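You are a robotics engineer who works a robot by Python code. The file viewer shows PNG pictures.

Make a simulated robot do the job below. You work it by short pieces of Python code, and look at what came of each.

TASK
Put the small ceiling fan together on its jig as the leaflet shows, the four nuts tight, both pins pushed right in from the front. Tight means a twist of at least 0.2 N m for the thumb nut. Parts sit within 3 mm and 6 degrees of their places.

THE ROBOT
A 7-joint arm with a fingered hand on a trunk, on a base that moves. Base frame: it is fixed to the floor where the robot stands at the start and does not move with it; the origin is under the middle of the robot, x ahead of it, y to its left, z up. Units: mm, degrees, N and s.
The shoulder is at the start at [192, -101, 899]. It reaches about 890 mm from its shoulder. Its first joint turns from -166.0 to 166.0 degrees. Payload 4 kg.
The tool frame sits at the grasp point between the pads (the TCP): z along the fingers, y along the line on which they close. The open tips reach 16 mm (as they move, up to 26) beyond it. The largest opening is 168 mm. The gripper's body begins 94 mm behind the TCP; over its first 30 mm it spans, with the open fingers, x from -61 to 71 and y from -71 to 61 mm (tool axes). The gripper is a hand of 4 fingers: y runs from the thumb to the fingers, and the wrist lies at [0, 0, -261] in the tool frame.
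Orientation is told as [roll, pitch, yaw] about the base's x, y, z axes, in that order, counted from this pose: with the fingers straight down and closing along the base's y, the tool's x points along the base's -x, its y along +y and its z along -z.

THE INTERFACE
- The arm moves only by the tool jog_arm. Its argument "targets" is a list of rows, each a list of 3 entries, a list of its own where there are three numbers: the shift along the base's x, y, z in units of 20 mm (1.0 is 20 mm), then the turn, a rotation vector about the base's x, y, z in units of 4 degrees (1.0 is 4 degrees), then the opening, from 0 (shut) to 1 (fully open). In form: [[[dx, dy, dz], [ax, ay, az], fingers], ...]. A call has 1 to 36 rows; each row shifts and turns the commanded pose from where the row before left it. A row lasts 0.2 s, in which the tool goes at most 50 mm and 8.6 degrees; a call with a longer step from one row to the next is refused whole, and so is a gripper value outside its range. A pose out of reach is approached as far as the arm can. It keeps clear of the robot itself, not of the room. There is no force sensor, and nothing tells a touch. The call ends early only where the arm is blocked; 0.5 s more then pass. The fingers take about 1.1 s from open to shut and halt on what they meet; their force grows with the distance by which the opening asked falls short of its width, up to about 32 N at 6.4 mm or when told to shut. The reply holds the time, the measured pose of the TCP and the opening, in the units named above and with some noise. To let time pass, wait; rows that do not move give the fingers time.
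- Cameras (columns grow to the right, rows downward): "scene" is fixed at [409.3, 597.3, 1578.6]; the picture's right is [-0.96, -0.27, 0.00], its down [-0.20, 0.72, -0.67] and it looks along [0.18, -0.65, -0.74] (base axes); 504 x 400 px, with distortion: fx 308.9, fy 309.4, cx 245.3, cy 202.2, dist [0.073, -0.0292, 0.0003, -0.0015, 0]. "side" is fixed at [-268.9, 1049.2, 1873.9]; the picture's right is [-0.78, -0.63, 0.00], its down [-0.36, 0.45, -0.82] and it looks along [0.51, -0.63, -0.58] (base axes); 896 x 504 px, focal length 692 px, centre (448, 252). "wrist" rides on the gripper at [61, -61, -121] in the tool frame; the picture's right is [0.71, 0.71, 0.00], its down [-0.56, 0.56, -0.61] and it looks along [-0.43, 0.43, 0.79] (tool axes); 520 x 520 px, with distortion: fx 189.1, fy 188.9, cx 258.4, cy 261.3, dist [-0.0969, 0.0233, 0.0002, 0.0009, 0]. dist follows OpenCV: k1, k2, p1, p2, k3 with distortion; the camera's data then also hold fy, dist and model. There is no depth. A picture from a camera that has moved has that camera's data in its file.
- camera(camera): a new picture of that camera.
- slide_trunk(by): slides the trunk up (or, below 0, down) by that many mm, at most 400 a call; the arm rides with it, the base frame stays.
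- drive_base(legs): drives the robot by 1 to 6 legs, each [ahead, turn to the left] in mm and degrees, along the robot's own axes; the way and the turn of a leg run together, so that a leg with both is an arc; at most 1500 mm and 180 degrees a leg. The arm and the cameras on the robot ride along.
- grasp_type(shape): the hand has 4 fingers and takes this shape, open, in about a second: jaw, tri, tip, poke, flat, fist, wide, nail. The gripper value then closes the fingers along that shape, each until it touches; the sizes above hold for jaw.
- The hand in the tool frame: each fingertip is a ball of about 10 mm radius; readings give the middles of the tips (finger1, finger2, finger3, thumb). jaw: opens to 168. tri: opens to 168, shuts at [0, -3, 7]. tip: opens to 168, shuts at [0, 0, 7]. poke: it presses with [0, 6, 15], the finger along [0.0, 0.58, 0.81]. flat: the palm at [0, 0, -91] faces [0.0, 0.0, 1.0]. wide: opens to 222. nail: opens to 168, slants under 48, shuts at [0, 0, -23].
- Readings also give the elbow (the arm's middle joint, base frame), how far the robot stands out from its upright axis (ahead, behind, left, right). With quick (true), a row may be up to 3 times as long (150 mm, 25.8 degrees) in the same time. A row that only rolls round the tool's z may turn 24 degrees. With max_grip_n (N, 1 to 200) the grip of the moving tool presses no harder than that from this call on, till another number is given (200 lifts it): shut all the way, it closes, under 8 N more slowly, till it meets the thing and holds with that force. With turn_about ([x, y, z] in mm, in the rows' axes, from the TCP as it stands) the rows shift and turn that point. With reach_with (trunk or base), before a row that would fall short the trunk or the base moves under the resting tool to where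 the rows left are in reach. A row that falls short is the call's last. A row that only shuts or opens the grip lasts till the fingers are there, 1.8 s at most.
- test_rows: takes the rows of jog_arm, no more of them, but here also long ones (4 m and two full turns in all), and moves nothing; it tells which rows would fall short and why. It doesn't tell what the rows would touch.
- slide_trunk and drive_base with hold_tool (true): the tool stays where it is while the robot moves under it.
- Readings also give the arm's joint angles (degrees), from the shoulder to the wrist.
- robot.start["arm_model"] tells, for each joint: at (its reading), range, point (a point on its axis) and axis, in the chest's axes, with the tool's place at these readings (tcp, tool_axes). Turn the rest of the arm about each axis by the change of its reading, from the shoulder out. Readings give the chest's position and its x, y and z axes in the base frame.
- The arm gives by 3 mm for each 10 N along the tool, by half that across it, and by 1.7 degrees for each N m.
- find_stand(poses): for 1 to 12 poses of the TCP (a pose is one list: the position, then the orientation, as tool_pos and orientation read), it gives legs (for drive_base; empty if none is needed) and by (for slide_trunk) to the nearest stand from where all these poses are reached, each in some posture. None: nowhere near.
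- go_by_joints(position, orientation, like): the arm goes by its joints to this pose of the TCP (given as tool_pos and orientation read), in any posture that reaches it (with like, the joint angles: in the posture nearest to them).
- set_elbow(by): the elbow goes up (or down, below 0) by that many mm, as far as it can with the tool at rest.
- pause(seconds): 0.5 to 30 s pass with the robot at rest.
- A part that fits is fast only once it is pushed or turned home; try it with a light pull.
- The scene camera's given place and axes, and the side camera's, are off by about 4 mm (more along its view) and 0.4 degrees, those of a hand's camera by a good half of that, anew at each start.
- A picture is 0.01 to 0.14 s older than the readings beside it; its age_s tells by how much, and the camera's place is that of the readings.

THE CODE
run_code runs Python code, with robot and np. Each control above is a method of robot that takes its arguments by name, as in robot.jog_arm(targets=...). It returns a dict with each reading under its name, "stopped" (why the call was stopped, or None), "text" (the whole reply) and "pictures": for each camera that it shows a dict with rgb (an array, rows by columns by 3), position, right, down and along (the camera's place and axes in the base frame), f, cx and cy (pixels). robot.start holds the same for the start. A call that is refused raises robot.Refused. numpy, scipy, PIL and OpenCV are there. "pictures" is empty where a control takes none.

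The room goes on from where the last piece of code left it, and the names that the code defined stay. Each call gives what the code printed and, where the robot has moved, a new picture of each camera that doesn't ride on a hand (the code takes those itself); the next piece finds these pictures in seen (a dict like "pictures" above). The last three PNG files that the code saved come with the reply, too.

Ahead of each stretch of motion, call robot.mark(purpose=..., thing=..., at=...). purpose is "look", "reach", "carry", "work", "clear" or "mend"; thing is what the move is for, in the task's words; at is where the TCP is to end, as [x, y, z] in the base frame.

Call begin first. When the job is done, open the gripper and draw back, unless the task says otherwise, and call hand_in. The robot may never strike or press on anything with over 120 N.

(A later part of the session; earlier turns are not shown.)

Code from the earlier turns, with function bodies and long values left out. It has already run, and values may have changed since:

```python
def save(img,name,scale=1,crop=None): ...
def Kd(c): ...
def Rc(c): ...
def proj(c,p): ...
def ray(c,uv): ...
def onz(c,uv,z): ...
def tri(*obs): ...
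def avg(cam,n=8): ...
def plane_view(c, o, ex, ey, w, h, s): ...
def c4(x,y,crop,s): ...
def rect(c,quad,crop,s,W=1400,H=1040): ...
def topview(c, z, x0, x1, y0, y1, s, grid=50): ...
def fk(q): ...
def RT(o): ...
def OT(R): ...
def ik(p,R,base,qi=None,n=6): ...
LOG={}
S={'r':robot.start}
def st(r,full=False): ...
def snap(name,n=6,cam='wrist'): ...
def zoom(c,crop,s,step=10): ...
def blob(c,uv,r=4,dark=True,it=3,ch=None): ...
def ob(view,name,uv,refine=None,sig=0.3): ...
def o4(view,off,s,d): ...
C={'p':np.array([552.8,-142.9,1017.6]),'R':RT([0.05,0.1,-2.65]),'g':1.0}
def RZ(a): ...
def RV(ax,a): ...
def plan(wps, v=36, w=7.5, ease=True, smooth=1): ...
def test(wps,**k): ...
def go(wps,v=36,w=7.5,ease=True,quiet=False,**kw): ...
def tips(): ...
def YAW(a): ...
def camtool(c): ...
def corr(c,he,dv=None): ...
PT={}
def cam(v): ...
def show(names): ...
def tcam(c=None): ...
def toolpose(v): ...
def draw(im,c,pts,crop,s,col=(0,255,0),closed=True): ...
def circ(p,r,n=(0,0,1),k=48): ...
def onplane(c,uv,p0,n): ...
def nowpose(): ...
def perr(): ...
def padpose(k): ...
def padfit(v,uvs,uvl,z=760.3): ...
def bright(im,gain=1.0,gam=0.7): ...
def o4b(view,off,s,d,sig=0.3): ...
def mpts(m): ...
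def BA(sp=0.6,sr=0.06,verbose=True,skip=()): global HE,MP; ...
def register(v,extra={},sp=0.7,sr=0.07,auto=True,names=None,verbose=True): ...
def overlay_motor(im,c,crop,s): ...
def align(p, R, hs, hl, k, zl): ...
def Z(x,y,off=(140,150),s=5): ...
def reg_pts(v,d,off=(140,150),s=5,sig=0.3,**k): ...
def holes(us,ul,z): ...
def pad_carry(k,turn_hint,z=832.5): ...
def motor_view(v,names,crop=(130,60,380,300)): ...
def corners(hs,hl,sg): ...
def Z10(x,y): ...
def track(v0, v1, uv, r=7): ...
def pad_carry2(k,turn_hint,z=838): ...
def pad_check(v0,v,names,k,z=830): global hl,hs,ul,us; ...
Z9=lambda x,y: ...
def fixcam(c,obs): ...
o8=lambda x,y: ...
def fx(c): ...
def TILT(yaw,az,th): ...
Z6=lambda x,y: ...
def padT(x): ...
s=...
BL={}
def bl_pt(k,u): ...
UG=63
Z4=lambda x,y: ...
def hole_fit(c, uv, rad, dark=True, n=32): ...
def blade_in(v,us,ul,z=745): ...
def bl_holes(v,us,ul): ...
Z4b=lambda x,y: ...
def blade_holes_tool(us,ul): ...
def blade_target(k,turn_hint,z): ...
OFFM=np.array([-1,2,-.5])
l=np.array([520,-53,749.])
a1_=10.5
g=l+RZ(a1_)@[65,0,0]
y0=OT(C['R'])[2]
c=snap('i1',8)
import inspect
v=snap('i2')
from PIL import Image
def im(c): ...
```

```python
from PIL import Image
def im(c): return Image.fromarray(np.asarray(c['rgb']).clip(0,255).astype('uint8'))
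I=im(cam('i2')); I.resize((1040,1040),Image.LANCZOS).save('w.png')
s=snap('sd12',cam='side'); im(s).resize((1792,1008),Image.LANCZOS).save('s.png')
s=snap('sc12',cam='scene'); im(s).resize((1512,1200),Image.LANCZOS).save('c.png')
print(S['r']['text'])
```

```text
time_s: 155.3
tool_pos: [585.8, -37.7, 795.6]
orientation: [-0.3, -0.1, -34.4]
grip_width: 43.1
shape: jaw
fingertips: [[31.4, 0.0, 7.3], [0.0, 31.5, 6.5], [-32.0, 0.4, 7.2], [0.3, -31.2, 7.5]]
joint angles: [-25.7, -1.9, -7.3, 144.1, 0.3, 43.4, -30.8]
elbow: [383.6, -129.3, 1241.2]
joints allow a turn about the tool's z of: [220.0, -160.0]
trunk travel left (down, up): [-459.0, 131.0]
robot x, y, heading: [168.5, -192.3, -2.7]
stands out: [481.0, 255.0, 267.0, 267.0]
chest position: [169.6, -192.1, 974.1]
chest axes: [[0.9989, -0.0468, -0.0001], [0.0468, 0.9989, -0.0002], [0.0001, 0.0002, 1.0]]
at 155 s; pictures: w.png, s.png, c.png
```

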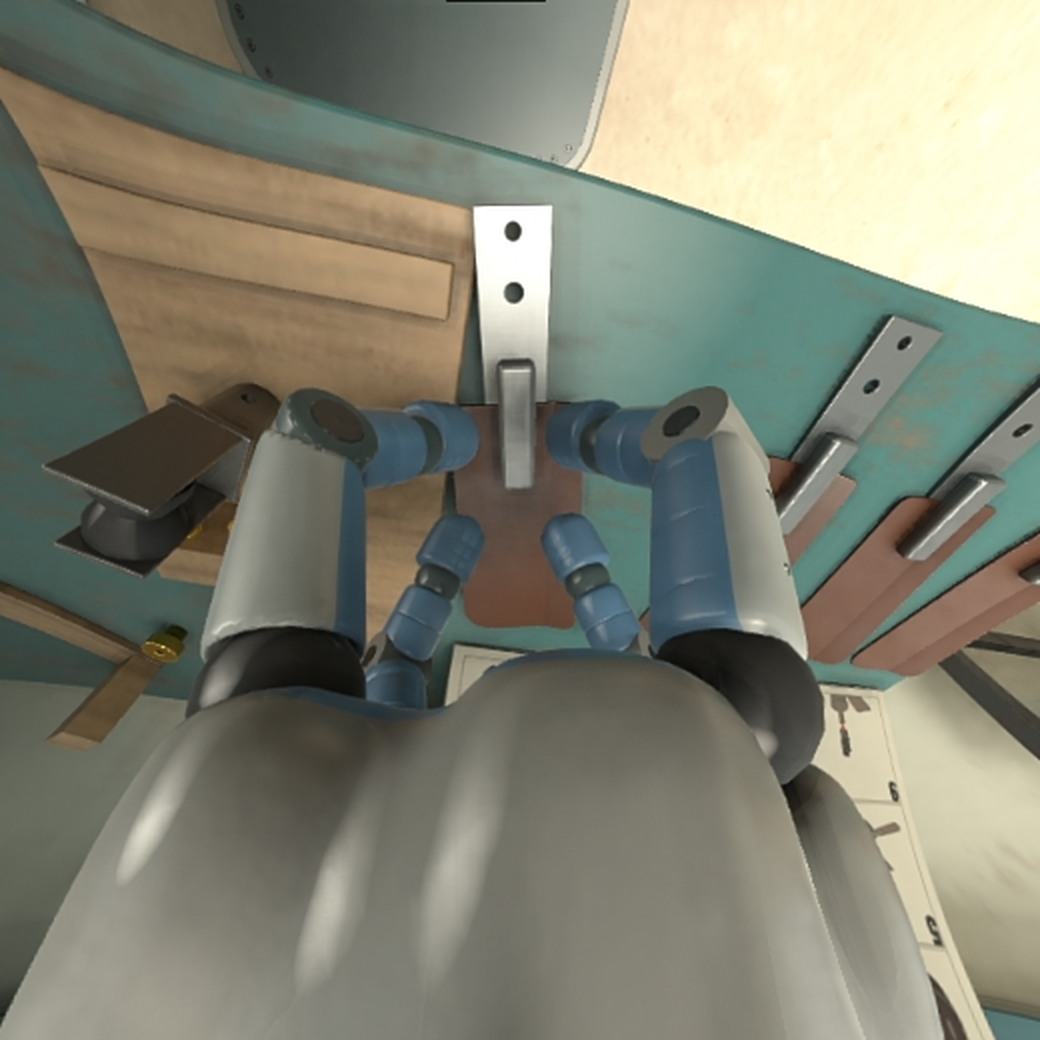

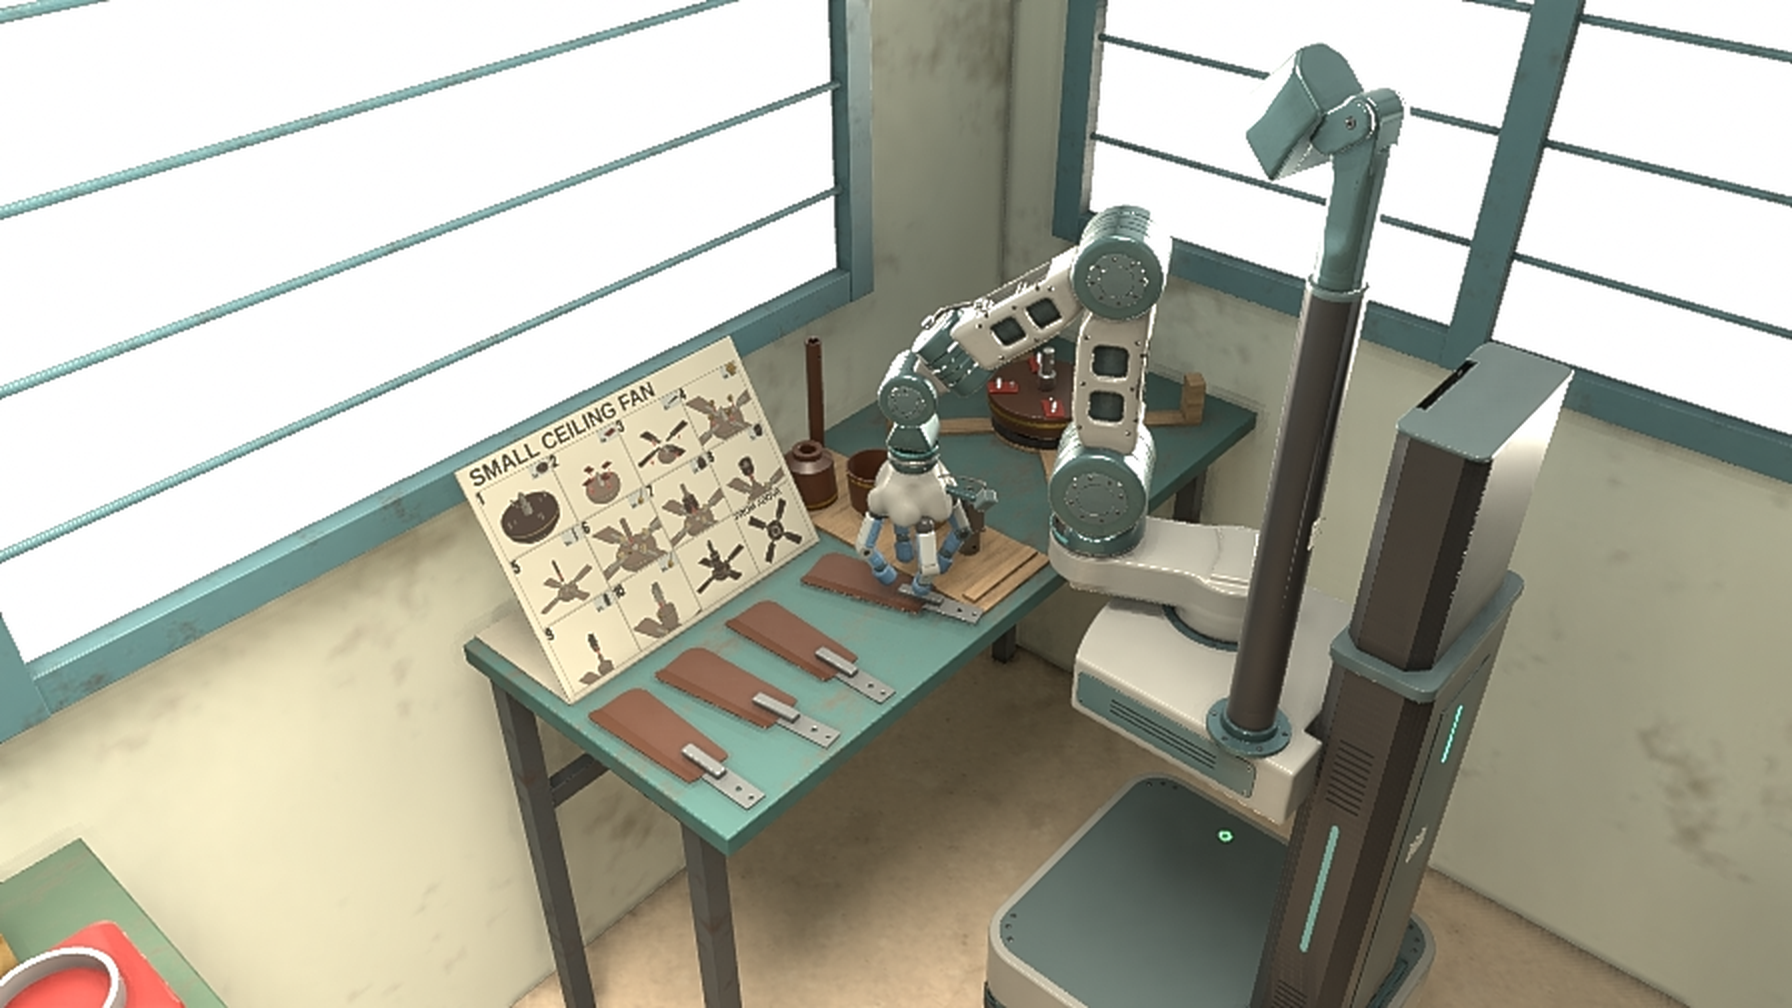

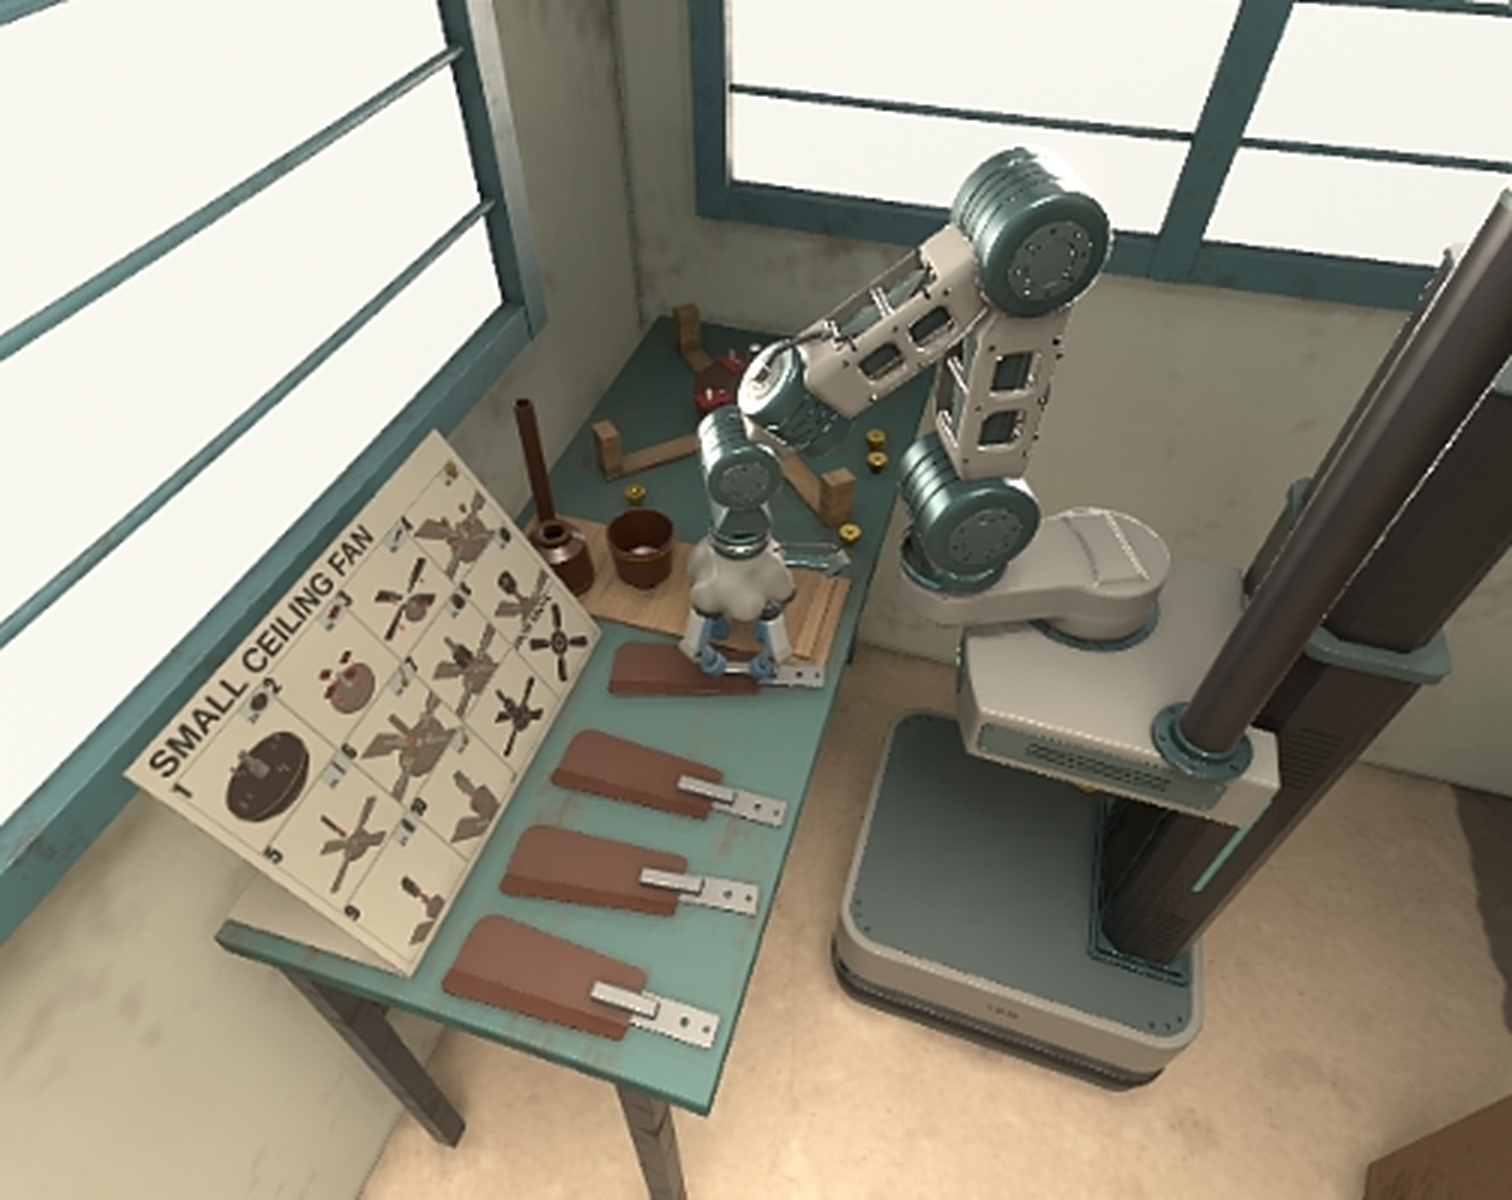

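```python
for k in ['c1','c2','c3','c4','c5','e1','e2','e3','e4','f2','f3','f4','g2','g3','g4','g5','g6','g7','g8','g9','g10','h1','h2','h3','h4','h5','h6','i1']:
    r=LOG[k]['read']
    print(k, r['time_s'], r['tool_pos'], r['orientation'], r['grip_width'], r['shape'], r['fingertips'])
ims=[im(cam(k)).crop((150,60,370,340)).resize((440,560),Image.LANCZOS) for k in ['h1','h2','h3','h4','h5','h6']]
W=Image.new('RGB',(1320,1120))
for i,a in enumerate(ims): W.paste(a,((i%3)*440,(i//3)*560))
W.save('h.png')
```

```text
c1 48.8 [520.2, -158.2, 804.5] [0.0, 0.0, -123.4] 59.3 tip [[123.9, 0.6, -13.2], [-0.3, 39.1, 7.7], [-124.2, 0.6, -13.1], [0.4, -38.7, 7.2]]
c2 50.4 [521.0, -158.7, 765.9] [0.1, -0.1, -124.4] 59.4 tip [[123.9, 0.6, -13.2], [-0.3, 39.1, 7.7], [-124.2, 0.6, -13.1], [0.4, -38.7, 7.2]]
c3 52.1 [519.0, -157.5, 765.1] [0.2, 0.0, -125.3] 47.6 tip [[121.4, 0.2, -10.2], [0.6, 32.8, 7.1], [-120.9, -0.8, -10.2], [0.3, -34.4, 7.1]]
c4 53.6 [518.4, -160.9, 854.4] [0.1, 0.0, -125.3] 48.6 tip [[119.4, 0.2, -8.3], [0.6, 34.2, 7.3], [-116.0, 0.3, -5.5], [-0.8, -34.8, 6.9]]
c5 57.1 [738.5, -450.0, 845.5] [-0.2, -0.1, -79.2] 48.3 tip [[119.4, 0.2, -8.3], [0.1, 33.1, 7.1], [-116.0, 0.3, -5.5], [-0.8, -34.8, 6.9]]
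e1 64.4 [515.9, -195.8, 784.3] [0.0, 0.2, -117.0] 58.2 tip [[123.7, 0.2, -11.6], [-0.4, 39.1, 7.4], [-123.4, -0.2, -13.0], [0.3, -39.6, 7.4]]
e2 65.4 [516.6, -194.2, 766.3] [0.0, 0.0, -118.3] 58.2 tip [[123.7, 0.2, -11.6], [-0.4, 39.1, 7.4], [-123.4, -0.2, -13.0], [0.3, -39.6, 7.4]]
e3 67.2 [515.5, -195.0, 767.2] [0.0, 0.0, -118.3] 45.8 tip [[120.9, 0.8, -10.4], [0.2, 34.0, 7.5], [-119.0, 0.3, -8.3], [-0.1, -33.0, 7.6]]
e4 69.1 [516.1, -195.4, 766.1] [0.0, 0.0, -118.3] 58.4 tip [[123.3, -0.2, -12.9], [0.1, 37.3, 6.1], [-124.7, 0.2, -13.0], [0.2, -38.0, 5.9]]
f2 87.8 [922.1, -425.9, 763.8] [9.9, -10.0, -27.7] 4.1 jaw [[11.7, -0.6, 6.0], [0.0, 12.4, 6.2], [-12.7, -0.6, 7.1], [-0.1, -11.9, 6.5]]
f3 89.0 [910.1, -428.5, 765.2] [10.2, -10.2, -27.7] 3.8 jaw [[11.5, -0.1, 7.4], [0.0, 12.4, 6.2], [-12.7, -0.6, 7.1], [-0.1, -11.9, 6.5]]
f4 92.7 [874.8, -476.8, 816.6] [10.2, -9.9, -64.8] 4.1 jaw [[12.4, 0.1, 7.3], [0.0, 12.4, 6.2], [-12.7, -0.6, 7.1], [-0.1, -11.9, 6.5]]
g2 112.7 [865.4, -473.7, 861.3] [0.1, 0.0, -101.9] 166.9 tip [[123.8, 0.2, -13.3], [0.0, 91.6, 7.4], [-124.4, -0.2, -12.3], [-0.3, -91.2, 6.3]]
g3 115.6 [858.2, -467.9, 770.9] [0.1, 0.0, -103.5] 29.7 tip [[122.4, 0.3, -12.0], [-0.4, 22.7, 6.9], [-120.1, -0.3, -10.0], [-0.3, -21.6, 6.4]]
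g4 117.0 [861.8, -469.0, 756.8] [0.1, 0.0, -103.6] 28.4 tip [[123.4, -0.3, -13.2], [-0.3, 23.9, 7.0], [-123.9, 0.4, -12.1], [-0.3, -23.8, 5.9]]
g5 117.9 [859.6, -469.4, 757.2] [0.3, 0.0, -103.3] 29.4 tip [[123.4, -0.3, -13.2], [-0.3, 23.9, 7.0], [-123.9, 0.4, -12.1], [-0.3, -23.8, 5.9]]
g6 119.4 [861.0, -467.3, 757.5] [0.3, 0.0, -103.5] 22.8 tip [[123.9, -0.3, -12.7], [0.4, 17.2, 5.9], [-123.5, 0.4, -11.5], [0.2, -22.5, 5.9]]
g7 120.5 [859.6, -467.7, 757.0] [0.0, 0.0, -103.4] 19.5 tip [[109.0, 0.4, -0.7], [0.2, 11.2, 4.0], [-110.7, -0.4, -2.7], [-0.2, -18.5, 5.3]]
g8 121.5 [858.1, -468.5, 762.6] [0.0, 0.0, -103.4] 19.3 tip [[102.6, 0.1, 3.1], [-0.2, 10.5, 4.0], [-102.2, -0.2, 3.4], [1.1, -18.8, 4.7]]
g9 125.6 [645.6, -535.4, 871.0] [0.0, 0.0, -136.5] 19.3 tip [[102.6, 0.1, 3.1], [-0.2, 10.0, 3.0], [-102.2, -0.2, 3.4], [1.1, -18.8, 4.7]]
g10 126.7 [649.2, -538.1, 845.1] [0.0, 0.0, -136.5] 19.3 tip [[102.6, 0.1, 3.1], [-0.2, 10.0, 3.0], [-102.2, -0.2, 3.4], [1.1, -18.8, 4.7]]
h1 137.3 [582.4, 5.9, 787.0] [0.0, 0.1, -39.9] 46.1 jaw [[32.1, -0.4, 7.0], [-0.3, 31.6, 6.9], [-31.6, 0.3, 7.0], [0.0, -32.3, 6.6]]
h2 138.6 [581.1, 4.5, 765.5] [0.0, 0.1, -39.5] 46.1 jaw [[32.1, -0.4, 7.0], [-0.3, 31.6, 6.9], [-31.6, 0.3, 7.0], [0.0, -32.3, 6.6]]
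h3 141.5 [581.4, 2.7, 762.0] [0.0, 0.1, -39.5] 35.7 jaw [[26.9, 0.1, 6.1], [0.3, 21.7, 5.6], [-21.0, -0.3, 5.4], [0.1, -22.6, 3.1]]
h4 143.2 [581.5, 3.5, 773.3] [-0.1, 0.1, -39.5] 34.9 jaw [[22.3, -0.3, 4.1], [0.5, 20.6, 5.7], [-21.0, -0.3, 5.4], [0.1, -22.6, 3.1]]
h5 145.0 [580.6, 3.3, 792.2] [0.0, 0.1, -39.5] 35.3 jaw [[22.3, -0.3, 4.1], [0.5, 20.6, 5.7], [-21.0, -0.3, 5.4], [0.1, -22.6, 3.1]]
h6 150.5 [786.2, -590.4, 851.5] [-0.2, -0.1, -92.1] 0.0 jaw [[10.1, -0.5, 7.2], [0.4, 9.8, 8.5], [-8.5, -0.3, 8.6], [0.4, -10.4, 6.8]]
i1 155.3 [585.8, -37.7, 795.6] [-0.3, -0.1, -34.4] 43.1 jaw [[31.4, 0.0, 7.3], [0.0, 31.5, 6.5], [-32.0, 0.4, 7.2], [0.3, -31.2, 7.5]]
at 155 s; pictures: h.png
```

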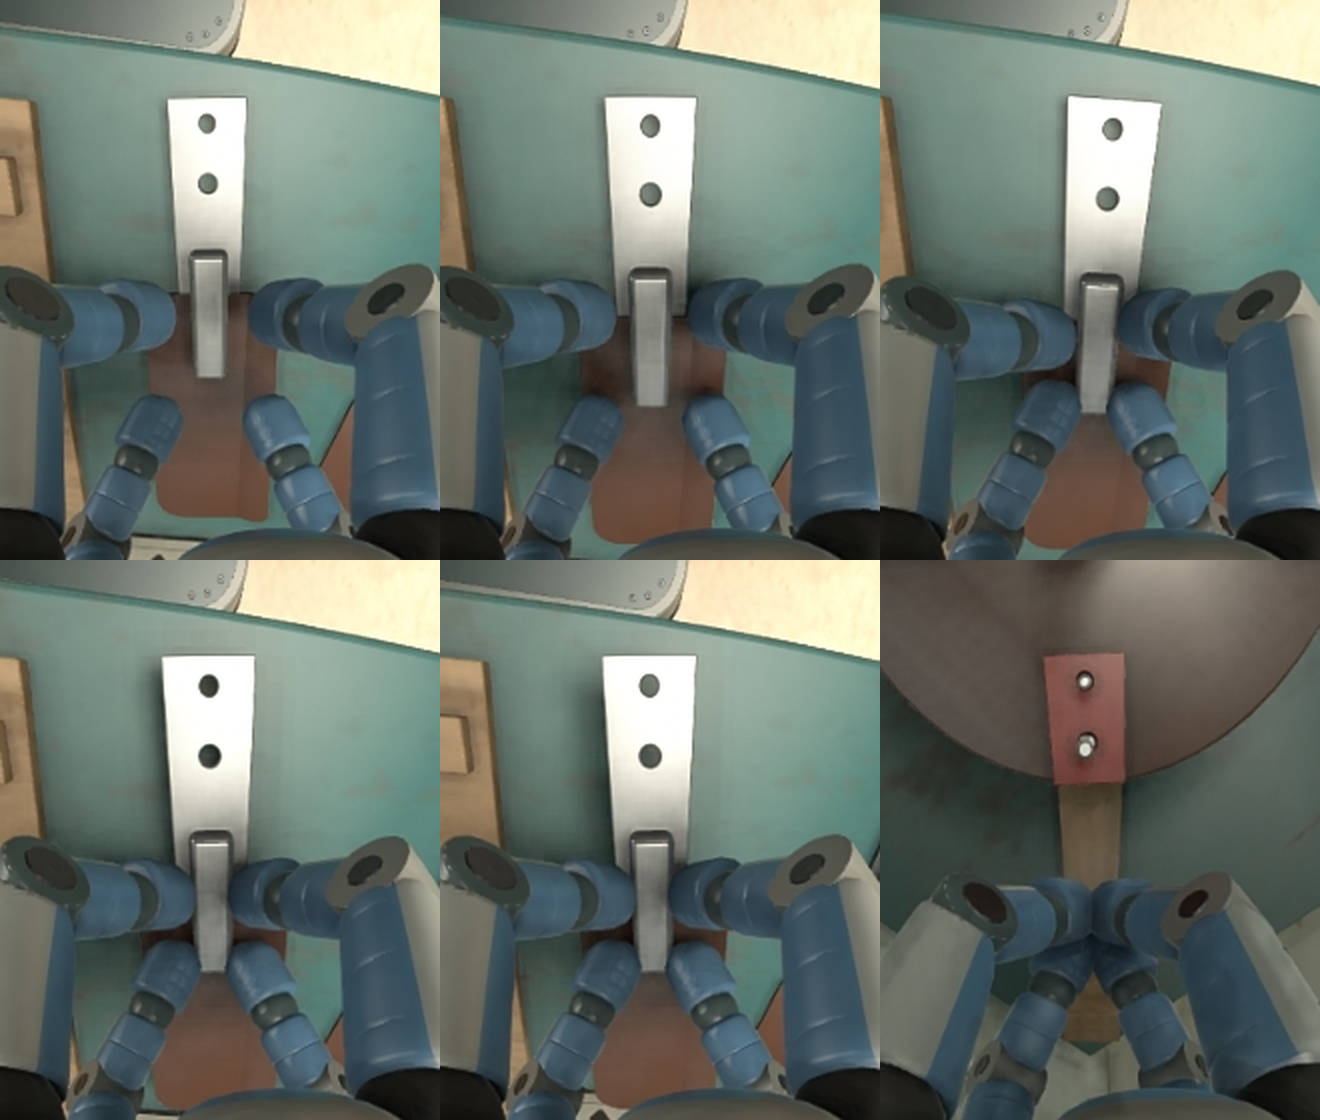

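```python
snap('i3',n=12)
c=cam('i3')
a=zoom(c,(380,150,520,300),8,10); print(type(a))
save(a,'z1.png')
b=zoom(c,(215,90,305,260),7,10); save(b,'z2.png')
```

```text
<class 'numpy.ndarray'>
at 155 s; pictures: z1.png, z2.png
```

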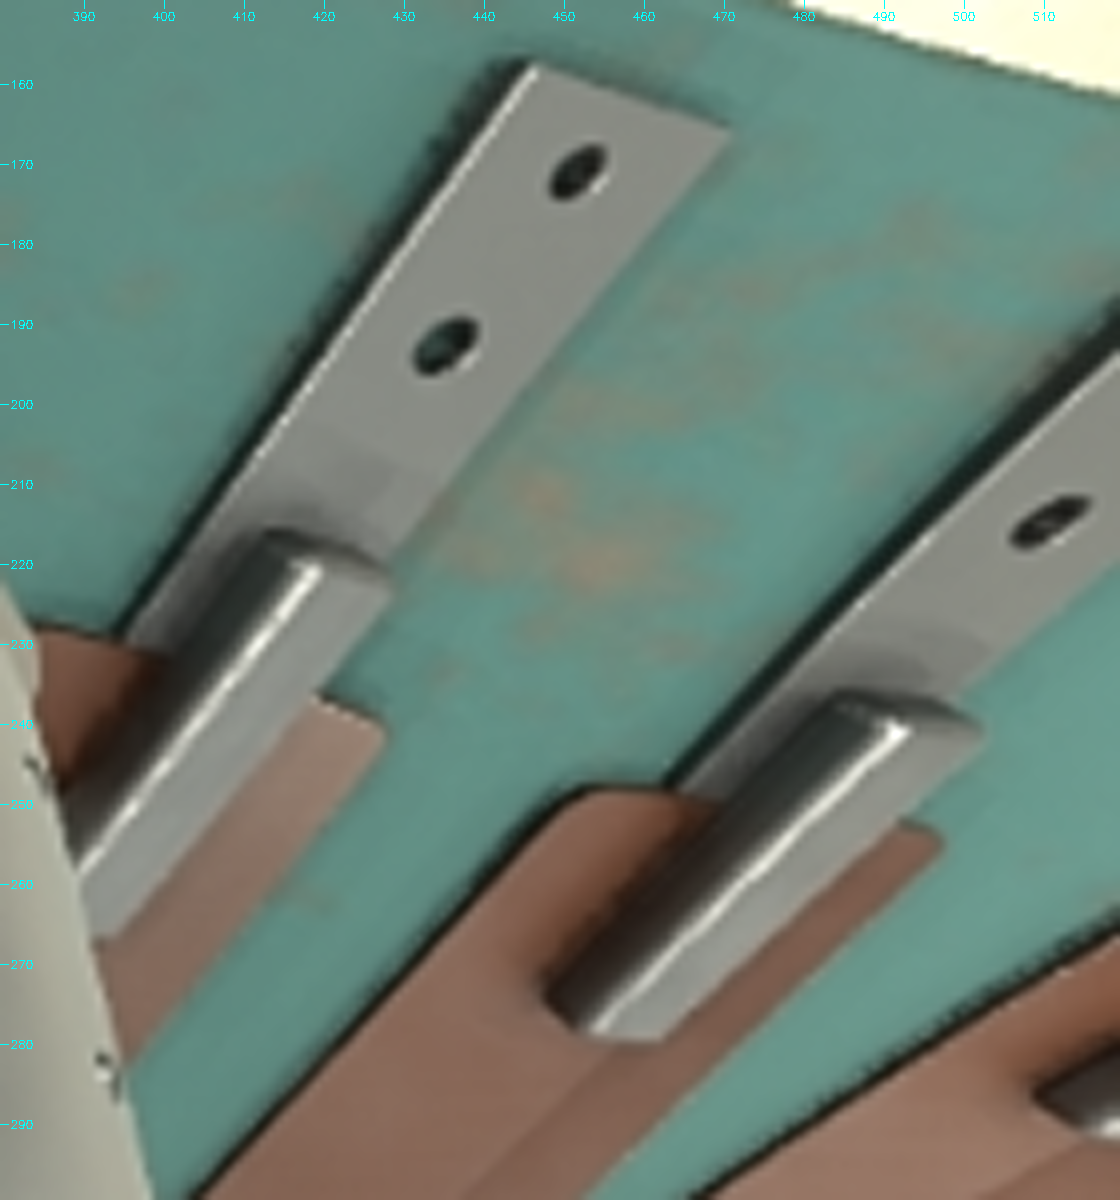

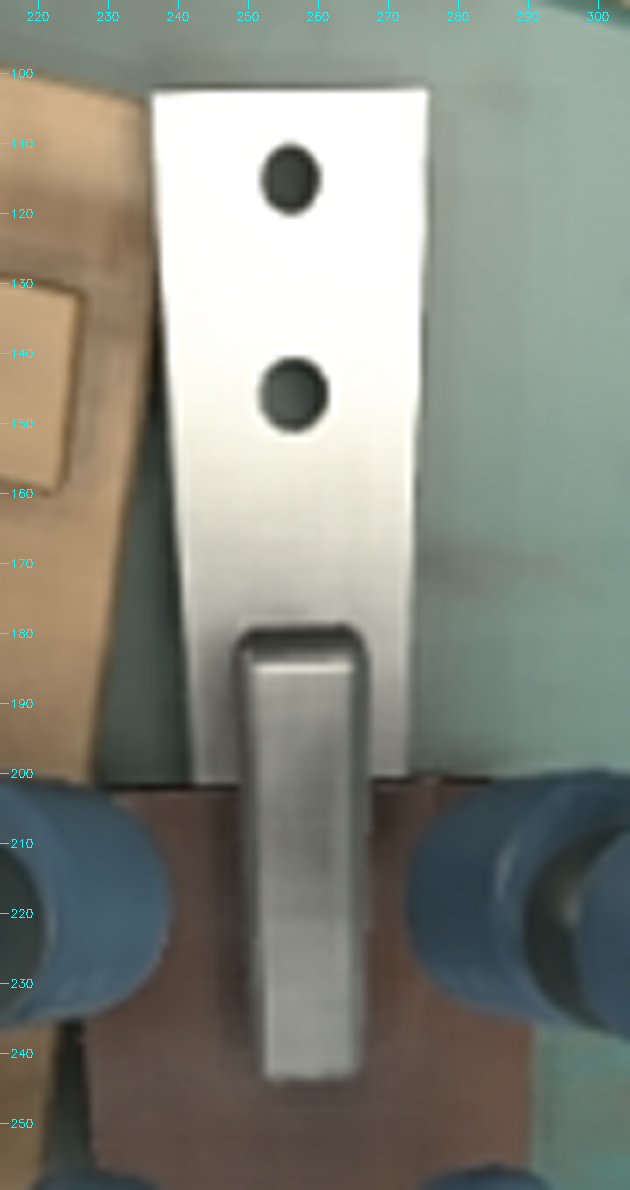

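```python
c=cam('i3')
np.set_printoptions(precision=1,suppress=True)
pb=onz(c,(447.5,274),743.5); print('bottom far', pb)
for z in (750,752,754,756,758):
    print(z, onz(c,(452.8,278.7),z), onz(c,(462.3,279.5),z), '| near', onz(c,(491.5,240.5),z), onz(c,(502.3,240.5),z))
print('near bottom', onz(c,(484,236.5),744))
print('blade3 large hole',onz(c,(510.8,214.7),744), 'blade2', onz(c,(451.7,171),744), onz(c,(435.2,192.7),744))
print('fallen')
for z in (745,747,749,751):
    s_,l_=onz(c,(256.1,115.1),z),onz(c,(256.5,145.9),z)
    print(z,s_,l_,np.linalg.norm(s_-l_), 'root w',np.linalg.norm(onz(c,(236.4,102.7),z)-onz(c,(275.7,102.3),z)), 'w at blade', np.linalg.norm(onz(c,(242,201),z)-onz(c,(272.7,201),z)))
for z in (754,757,760):
    a_,b_=onz(c,(248.2,184),z),onz(c,(267,184),z); d_,e_=onz(c,(251.3,243.8),z),onz(c,(266.6,243.8),z)
    print(z,(a_+b_)/2,np.linalg.norm(a_-b_),(d_+e_)/2,np.linalg.norm(d_-e_))
print(c['position'], toolpose('i3')[0])
```

```text
bottom far [609.2 223.5 743.5]
750 [610.9 227.8 750. ] [609.7 242.8 750. ] | near [552.  222.7 750. ] [549.7 234.8 750. ]
752 [609.6 224.4 752. ] [608.4 239.3 752. ] | near [551.4 219.4 752. ] [549.1 231.3 752. ]
754 [608.3 221.  754. ] [607.1 235.7 754. ] | near [550.8 216.1 754. ] [548.5 227.8 754. ]
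756 [607.  217.7 756. ] [605.8 232.1 756. ] | near [550.2 212.8 756. ] [548.  224.4 756. ]
758 [605.6 214.3 758. ] [604.5 228.6 758. ] | near [549.6 209.4 758. ] [547.4 220.9 758. ]
near bottom [551.1 218.6 744. ]
blade3 large hole [524.1 220.7 744. ] blade2 [501.  123.6 744. ] [521.2 122.9 744. ]
fallen
745 [499.3 -54.7 745. ] [519.7 -50.6 745. ] 20.776226572555416 root w 28.203515325389905 w at blade 28.356165921137098
747 [499.3 -54.7 747. ] [519.5 -50.6 747. ] 20.532277330099564 root w 27.87235672090539 w at blade 28.0232149316368
749 [499.4 -54.6 749. ] [519.3 -50.6 749. ] 20.288328087643656 root w 27.541198116420897 w at blade 27.69026394213653
751 [499.4 -54.6 751. ] [519.1 -50.7 751. ] 20.044378845187914 root w 27.21003951193639 w at blade 27.357312952636256
754 [546.6 -44.6 754. ] 15.630046908095624 [604.7 -32.4 754. ] 15.487899771790337
757 [545.8 -44.8 757. ] 15.339403808342876 [602.7 -32.8 757. ] 15.199899919659277
760 [545.  -44.9 760. ] 15.048760708590116 [600.8 -33.1 760. ] 14.911900067528219
[502.3 -52.1 915.3] [585.3 -38.9 794.9]
at 155 s; pictures: none, as the robot has not moved
```

```python
import cv2
outs=[]
for k in ['h2','h3','h5']:
    c=cam(k); p,R=toolpose(k)
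    s=8; crop=(215,180,295,290)
    a=np.asarray(im(c).crop(crop).resize(((crop[2]-crop[0])*s,(crop[3]-crop[1])*s),Image.LANCZOS)).astype(float)
    a=(255*(a/255)**0.6).astype('uint8').copy()
    for t in LOG[k]['read']['fingertips']:
        P=p+R@np.array(t); uv=np.array(proj(c,P)).ravel()
        d=P-c['position']; d/=np.linalg.norm(d); e1=np.cross(d,[0,0,1.]); e1/=np.linalg.norm(e1); e2=np.cross(d,e1)
        for th in np.linspace(0,2*np.pi,60):
            q=np.array(proj(c,P+9.5*(np.cos(th)*e1+np.sin(th)*e2))).ravel()
            cv2.circle(a,(int((q[0]+.5-crop[0])*s),int((q[1]+.5-crop[1])*s)),1,(255,255,0),-1)
    outs.append(a); print(k,p,LOG[k]['read']['tool_pos'])
Image.fromarray(np.hstack(outs)).save('h.png')
for k in ['g4','g5','g7','f2']: print(k,toolpose(k)[0],LOG[k]['read']['tool_pos'])
print(robot.start['text'][:3000])
```

```text
h2 [580.8   3.8 765.1] [581.1, 4.5, 765.5]
h3 [581.3   3.4 763. ] [581.4, 2.7, 762.0]
h5 [580.2   1.8 791.7] [580.6, 3.3, 792.2]
g4 [ 861.5 -469.6  758. ] [861.8, -469.0, 756.8]
g5 [ 860.1 -469.2  757.7] [859.6, -469.4, 757.2]
g7 [ 858.6 -467.8  757.4] [859.6, -467.7, 757.0]
f2 [ 919.1 -426.5  764.6] [922.1, -425.9, 763.8]
time_s: 0.0
tool_pos: [380.4, 69.6, 1016.8]
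orientation: [0.0, 0.0, -0.1]
grip_width: 167.9
shape: jaw
fingertips: [[93.3, 0.3, 6.5], [0.9, 93.4, 7.2], [-92.9, 0.4, 7.1], [0.2, -92.6, 7.8]]
joint angles: [37.3, -72.6, -13.9, 104.0, -23.9, 89.9, -30.9]
elbow: [169.9, -117.2, 1243.8]
trunk travel left (down, up): [-463.0, 127.0]
robot x, y, heading: [1.0, 1.9, -0.2]
stands out: [485.0, 255.0, 267.0, 267.0]
chest position: [0.4, 0.1, 979.3]
chest axes: [[1.0, 0.0, 0.0], [0.0, 1.0, 0.0], [0.0, 0.0, 1.0]]
at 155 s; pictures: h.png
```

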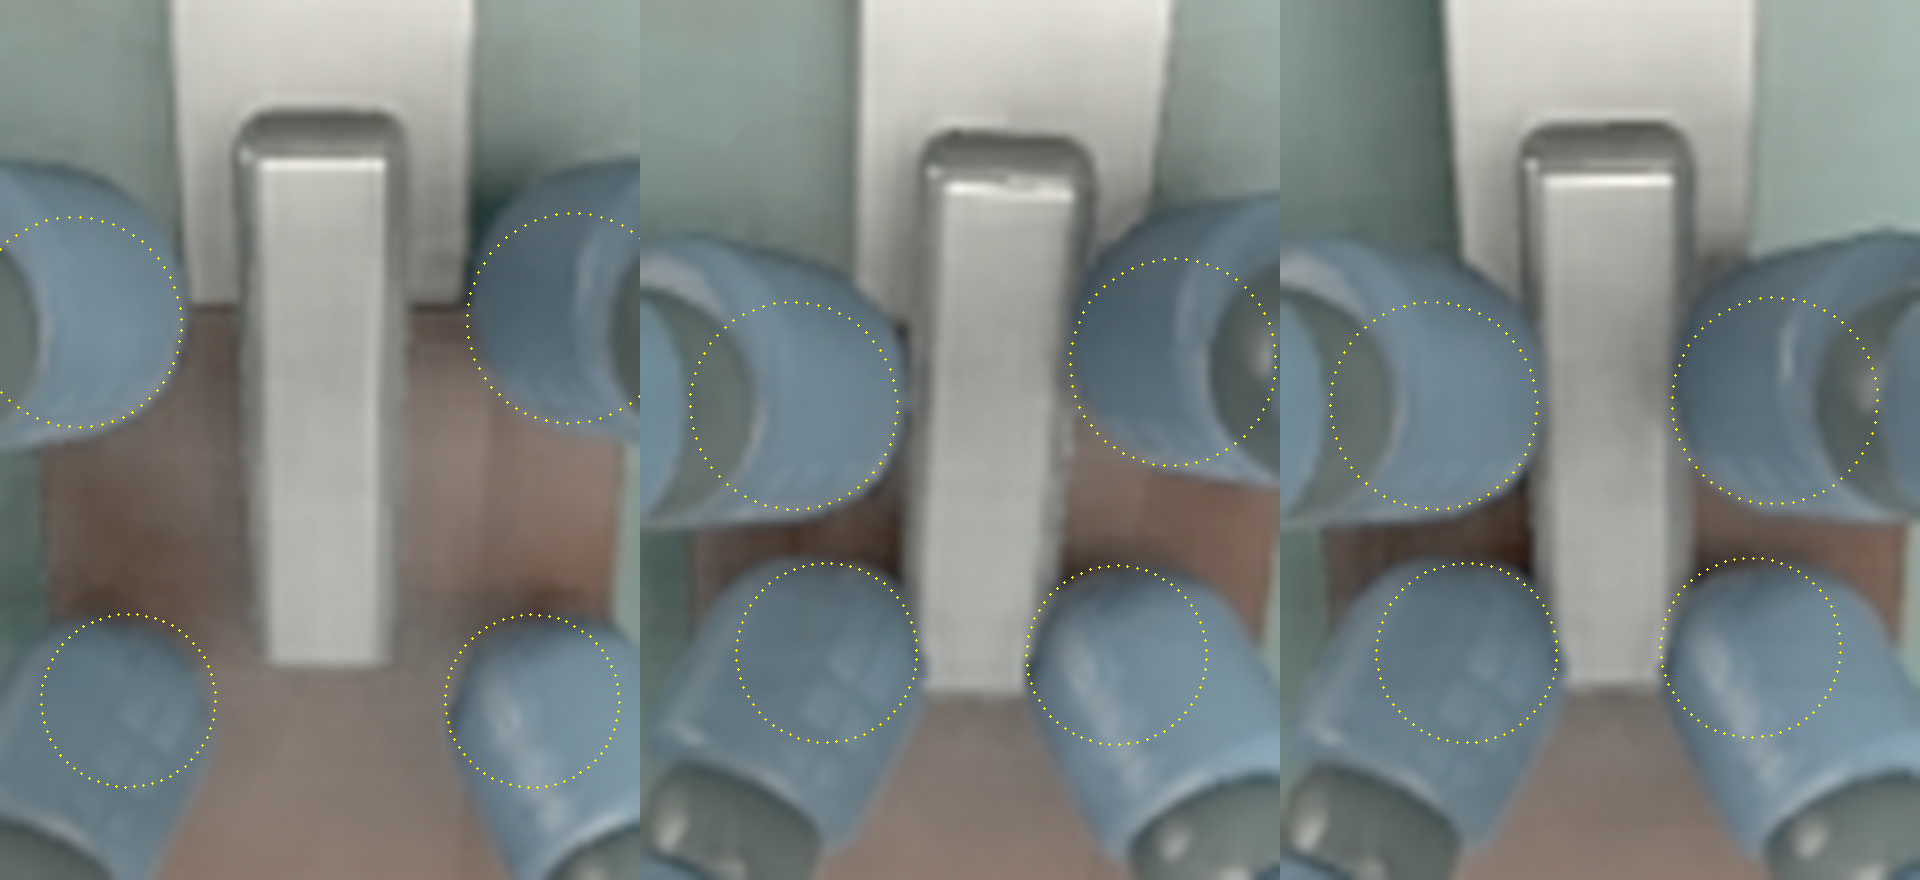

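```python
a=zoom(cam('h2'),(200,95,320,335),5,10); b=zoom(cam('i3'),(200,95,320,335),5,10)
g=lambda a:(255*(a/255.)**0.75).astype('uint8')
Image.fromarray(np.hstack([g(a),g(b)])).save('h.png')
```

```text
at 155 s; pictures: h.png
```

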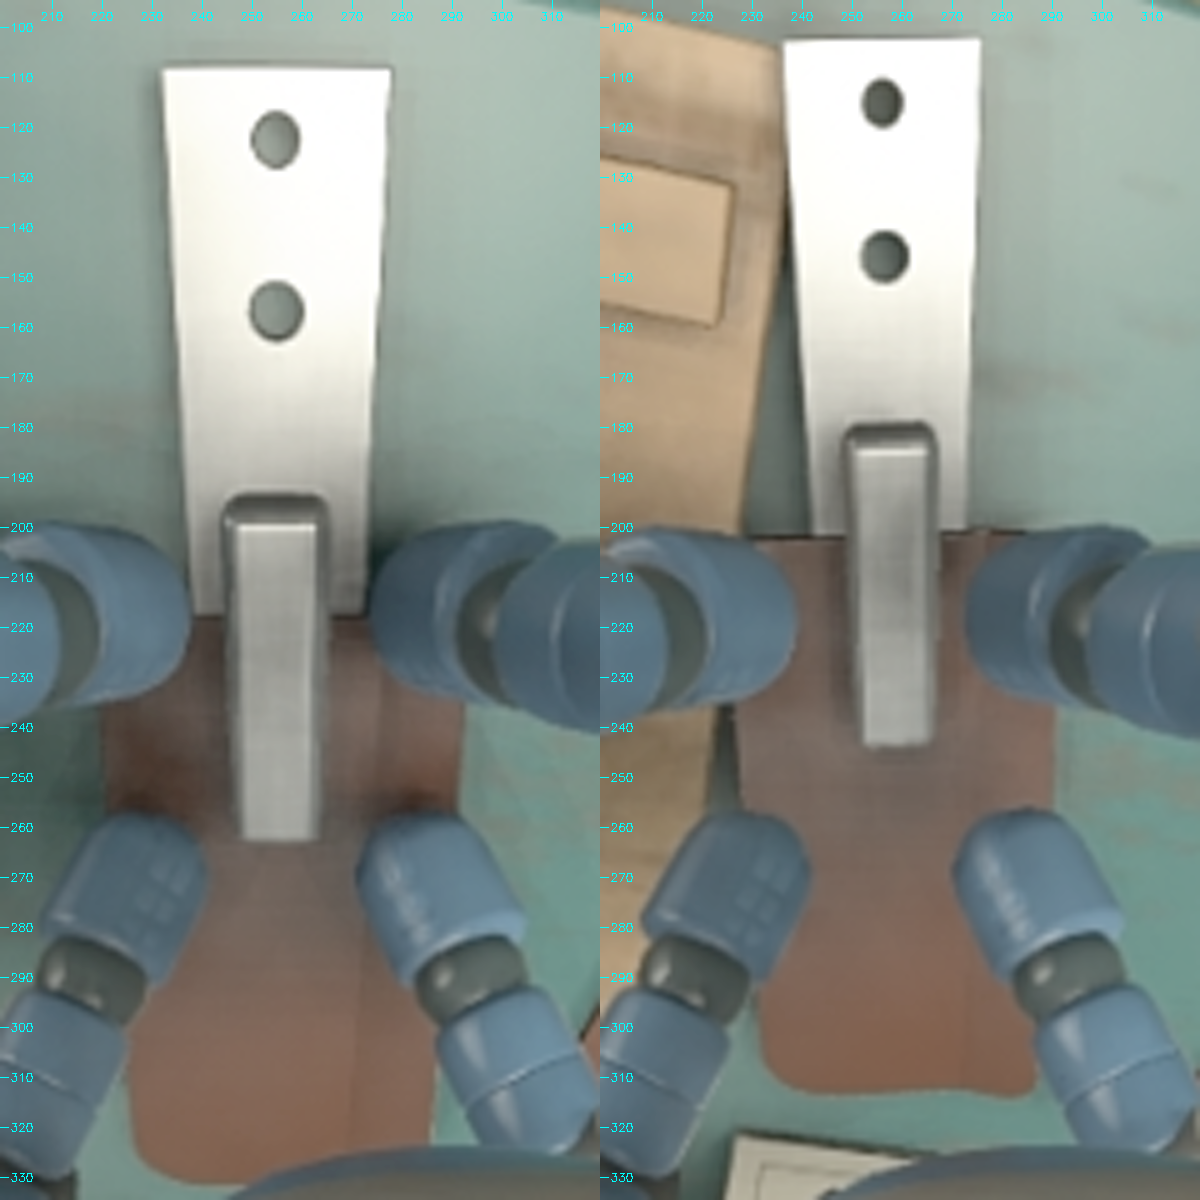

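```python
p0,R0=toolpose('i3')
tgt=np.array([580.7,-37.2,777.0])
robot.mark(purpose='mend',thing='blade',at=[580.7,-37.2,766.5])
go([dict(d=tgt-p0,turn=[0,0,1.1],g=36,n=4)]) if False else None
import dis
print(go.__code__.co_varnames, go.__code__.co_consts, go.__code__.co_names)
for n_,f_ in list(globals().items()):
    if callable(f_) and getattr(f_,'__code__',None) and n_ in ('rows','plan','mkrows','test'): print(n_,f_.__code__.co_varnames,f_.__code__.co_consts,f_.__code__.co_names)
print(np.degrees(np.arctan2(C['R'][1,1],C['R'][0,1]))-90, RZ(10))
```

```text
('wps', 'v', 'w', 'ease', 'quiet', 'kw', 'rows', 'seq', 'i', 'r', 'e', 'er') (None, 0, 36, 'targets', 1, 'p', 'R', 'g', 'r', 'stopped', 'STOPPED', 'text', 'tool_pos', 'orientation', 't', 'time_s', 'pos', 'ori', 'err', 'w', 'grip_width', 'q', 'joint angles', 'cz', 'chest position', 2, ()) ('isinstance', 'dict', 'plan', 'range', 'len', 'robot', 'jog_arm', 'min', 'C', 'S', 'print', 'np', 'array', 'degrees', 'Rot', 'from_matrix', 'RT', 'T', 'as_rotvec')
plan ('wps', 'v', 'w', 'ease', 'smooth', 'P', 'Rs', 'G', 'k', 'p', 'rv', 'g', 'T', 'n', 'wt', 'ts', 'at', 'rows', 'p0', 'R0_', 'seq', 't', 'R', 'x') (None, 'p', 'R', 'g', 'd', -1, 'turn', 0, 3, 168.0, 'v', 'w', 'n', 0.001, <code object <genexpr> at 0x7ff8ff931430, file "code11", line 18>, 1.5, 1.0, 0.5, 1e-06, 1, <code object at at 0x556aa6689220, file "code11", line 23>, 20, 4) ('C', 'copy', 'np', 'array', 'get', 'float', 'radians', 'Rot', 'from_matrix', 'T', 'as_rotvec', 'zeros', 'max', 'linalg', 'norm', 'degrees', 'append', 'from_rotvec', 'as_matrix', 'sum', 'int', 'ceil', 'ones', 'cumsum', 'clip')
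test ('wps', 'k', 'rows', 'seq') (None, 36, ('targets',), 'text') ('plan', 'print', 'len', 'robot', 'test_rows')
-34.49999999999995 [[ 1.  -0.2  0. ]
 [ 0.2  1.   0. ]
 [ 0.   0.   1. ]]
at 155 s; pictures: none, as the robot has not moved
```

```python
for t_ in (4.0,[0,0,4.0]):
    try:
        rows,seq=plan([dict(d=[0,0,-10],turn=t_,g=36)],36,7.5,True); print(t_,np.round(np.sum([r[1] for r in rows],0),2),len(rows))
    except Exception as e: print(t_,'err',e)
go([dict(d=tgt-p0,R=YAW(-33.4),g=36,n=4)])
snap('i4',n=8)
def vw(k,crop=(200,95,320,335),s=5,gam=0.75):
    return (255*(zoom(cam(k),crop,s,10)/255.)**gam).astype('uint8')
Image.fromarray(vw('i4')).save('h.png'); print(toolpose('i4')[0], S['r']['fingertips'])
```

```text
4.0 [-0.  0.  1.] 1
[0, 0, 4.0] err setting an array element with a sequence. The requested array has an inhomogeneous shape after 1 dimensions. The detected shape was (3,) + inhomogeneous part.
t 156.9 pos [579.8, -39.1, 777.9] ori [-0.2, 0.0, -67.8] err [0.5 3.4 0.8] [ -0.1   0.2 -34.4] w 35.2 q [-31.0, 7.1, -5.0, 146.1, 0.1, 39.2, -1.1] cz 974.2
[579.1 -39.4 778. ] [[27.7, -0.7, 7.1], [-0.5, 26.7, 6.2], [-27.1, 0.1, 7.2], [0.0, -26.2, 7.3]]
at 157 s; pictures: scene, side, h.png
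```

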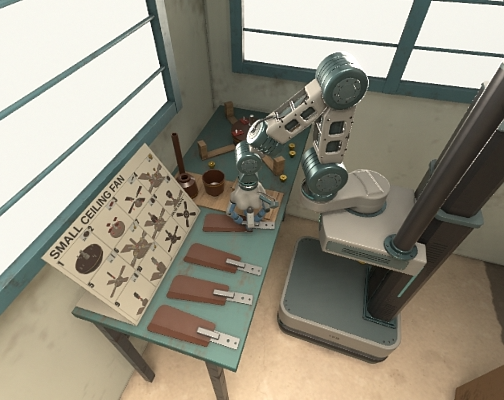

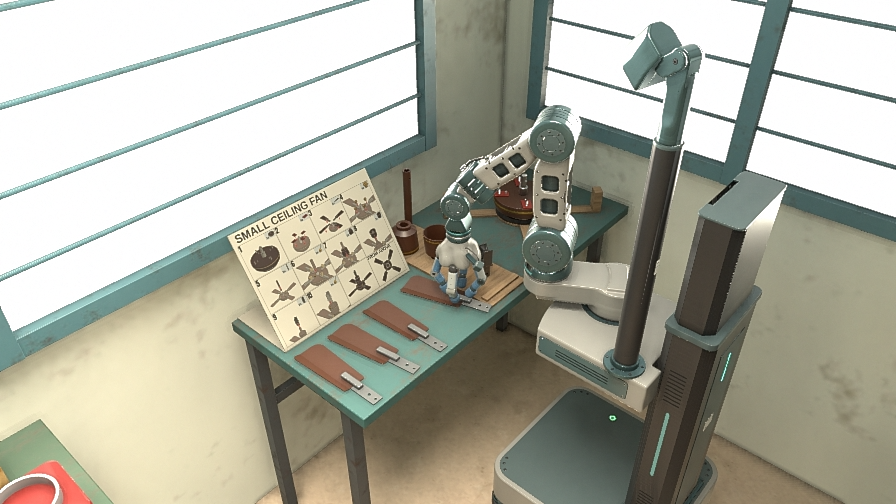

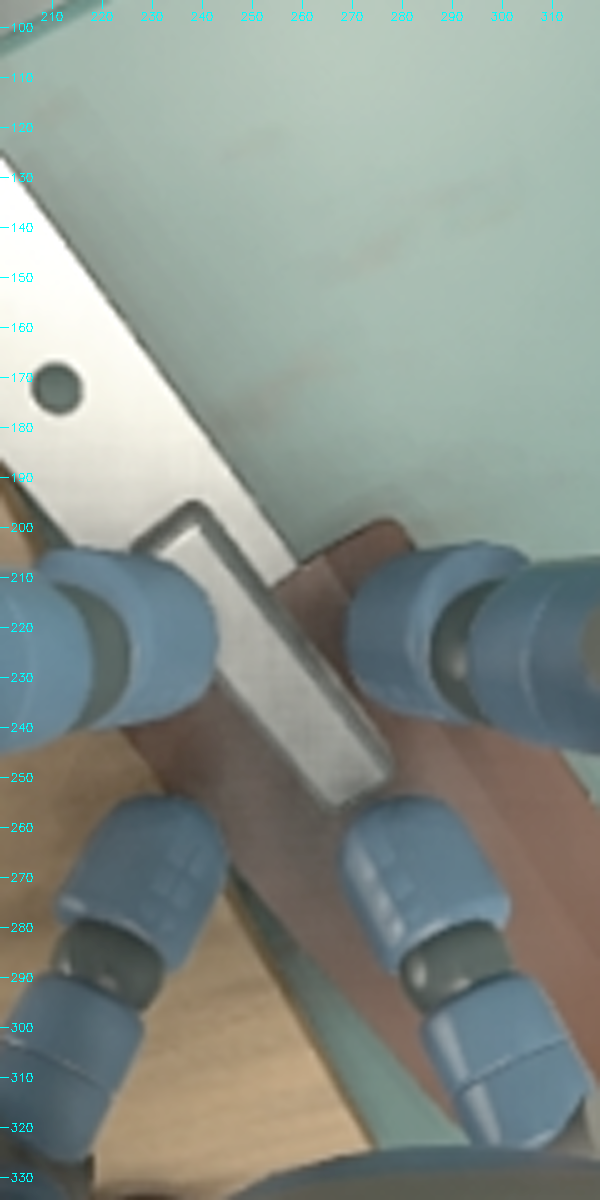

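```python
import types, builtins
R0=np.diag([-1.,1.,-1.])
def gl(code,acc):
    for ins in dis.get_instructions(code):
        if ins.opname=='LOAD_GLOBAL': acc.add(ins.argval)
    for k_ in code.co_consts:
        if isinstance(k_,types.CodeType): gl(k_,acc)
    return acc
USED={}
for n_,f_ in list(globals().items()):
    if isinstance(f_,types.FunctionType) and f_.__code__.co_filename.startswith('code'):
        for x_ in gl(f_.__code__,set()):
            if not hasattr(builtins,x_): USED.setdefault(x_,[]).append(n_)
for x_,fs in sorted(USED.items()):
    o=globals().get(x_)
    if not isinstance(o,(types.FunctionType,types.ModuleType,type)): print(x_,type(o).__name__, (str(o)[:60].replace('\n',' ')), fs[:6])
print([x_ for x_ in USED if isinstance(globals().get(x_),types.FunctionType)])
print(C['R'], YAW(-67.8), RT([0,0,-67.8]))
```

```text
AM dict {'at': [37.35, -72.55, -13.9, 104.01, -23.9, 89.89, -30.89], ['fk']
ANG dict {'FL': 45, 'NL': 135, 'NR': -135, 'FR': -45} ['mpts', 'overlay_motor']
AP ndarray [[  60.     0.  -159.7]  [ 192.  -100.7  -79.7]  [ 192.  -10 ['fk']
AX ndarray [[ 0.   0.  -1. ]  [ 0.   0.  -1. ]  [-0.6  0.8  0. ]  [-0.6 ['fk']
BL dict {1: (array([518.2,  -2.5, 745. ]), 5.3), 2: (array([521.8, 1 ['bl_pt']
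C dict {'p': array([579.3, -42.5, 777.1]), 'R': array([[-0.4,  0.9, ['plan', 'go', 'perr', 'pad_carry', 'pad_carry2', 'pad_check']
DSC ndarray [ 0.8 -6.2 -0.3 -0.1 -0.1  0.3] ['fx']
DSD ndarray [ 1.9 -3.5 -1.8  0.2  0.1 -0.1] ['fx']
DV dict {'a1': array([ 0.2,  0.1, -0.7,  0. ,  0. ,  0. ]), 'd1': ar ['BA', 'cam', 'register']
HE ndarray [ 2.   1.6  1.2  0.2 -0.1 -0. ] ['BA', 'cam', 'tcam', 'register']
LOG dict {'w0': {'position': array([ 318.8,    7.7, 1137.2]), 'right' ['snap', 'ob', 'BA', 'cam', 'o4b', 'register']
MP ndarray [ 690.8 -493.5   -1.8   72.2   52.2  808.9  826.4  819.   87 ['BA', 'overlay_motor']
OBS dict {'nutA': {'d1': (array([230.3, 195.2]), 0.25), 'm1': (array( ['ob', 'BA', 'show', 'o4b']
OFFM ndarray [-1.   2.  -0.5] ['pad_carry', 'pad_carry2', 'blade_target']
PT dict {'nutD': array([ 508. , -285.9,  762. ]), 'p4s': array([508. ['BA', 'show', 'padpose', 'register', 'overlay_motor', 'align']
R0 ndarray [[-1.  0.  0.]  [ 0.  1.  0.]  [ 0.  0. -1.]] ['RT', 'OT']
RNG ndarray [[-164.  164.]  [-135.  135.]  [ -84.  118.]  [   2.  147.]  ['ik']
S dict {'r': {'stopped': None, 'text': "time_s: 156.9\ntool_pos: [5 ['st', 'snap', 'go', 'tips']
TN dict {'position': array([  60.6,  -60.6, -120.5]), 'right': array ['tcam', 'nowpose']
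hl ndarray [ 44.4 -44.8  16.6] ['pad_carry', 'motor_view', 'pad_carry2', 'pad_check', 'blade_target']
hs ndarray [ 58.5 -58.9  16.6] ['pad_carry', 'motor_view', 'pad_carry2', 'pad_check', 'blade_target']
q0 ndarray [ 37.4 -72.5 -13.9 104.  -23.9  89.9 -30.9] ['fk']
robot Robot <__main__.Robot object at 0x7ff90efb4980> ['avg', 'test', 'go', 'nowpose', 'pad_carry']
ul ndarray [254.7 157.6] ['pad_check']
us ndarray [254.3 122.4] ['pad_check']
zt float 16.6 ['pad_check']
['Rc', 'Kd', 'ray', 'proj', 'c4', 'plane_view', 'fk', 'least_squares', 'avg', 'blob', 'ob', 'plan', 'RT', 'mpts', 'tri', 'corr', 'cam', 'tcam', 'nowpose', 'onz', 'toolpose', 'circ', 'draw', 'RZ', 'Z', 'register', 'onplane', 'tips', 'align', 'go', 'overlay_motor', 'bright', 'zoom', 'save', 'snap', 'holes', 'track', 'corners', 'YAW', 'RV', 'hole_fit', 'gl']
[[-0.4  0.9  0. ]
 [ 0.9  0.4 -0. ]
 [-0.  -0.  -1. ]] [[-0.4  0.9  0. ]
 [ 0.9  0.4  0. ]
 [ 0.   0.  -1. ]] [[-0.4  0.9  0. ]
 [ 0.9  0.4  0. ]
 [ 0.   0.  -1. ]]
at 157 s; pictures: none, as the robot has not moved
```

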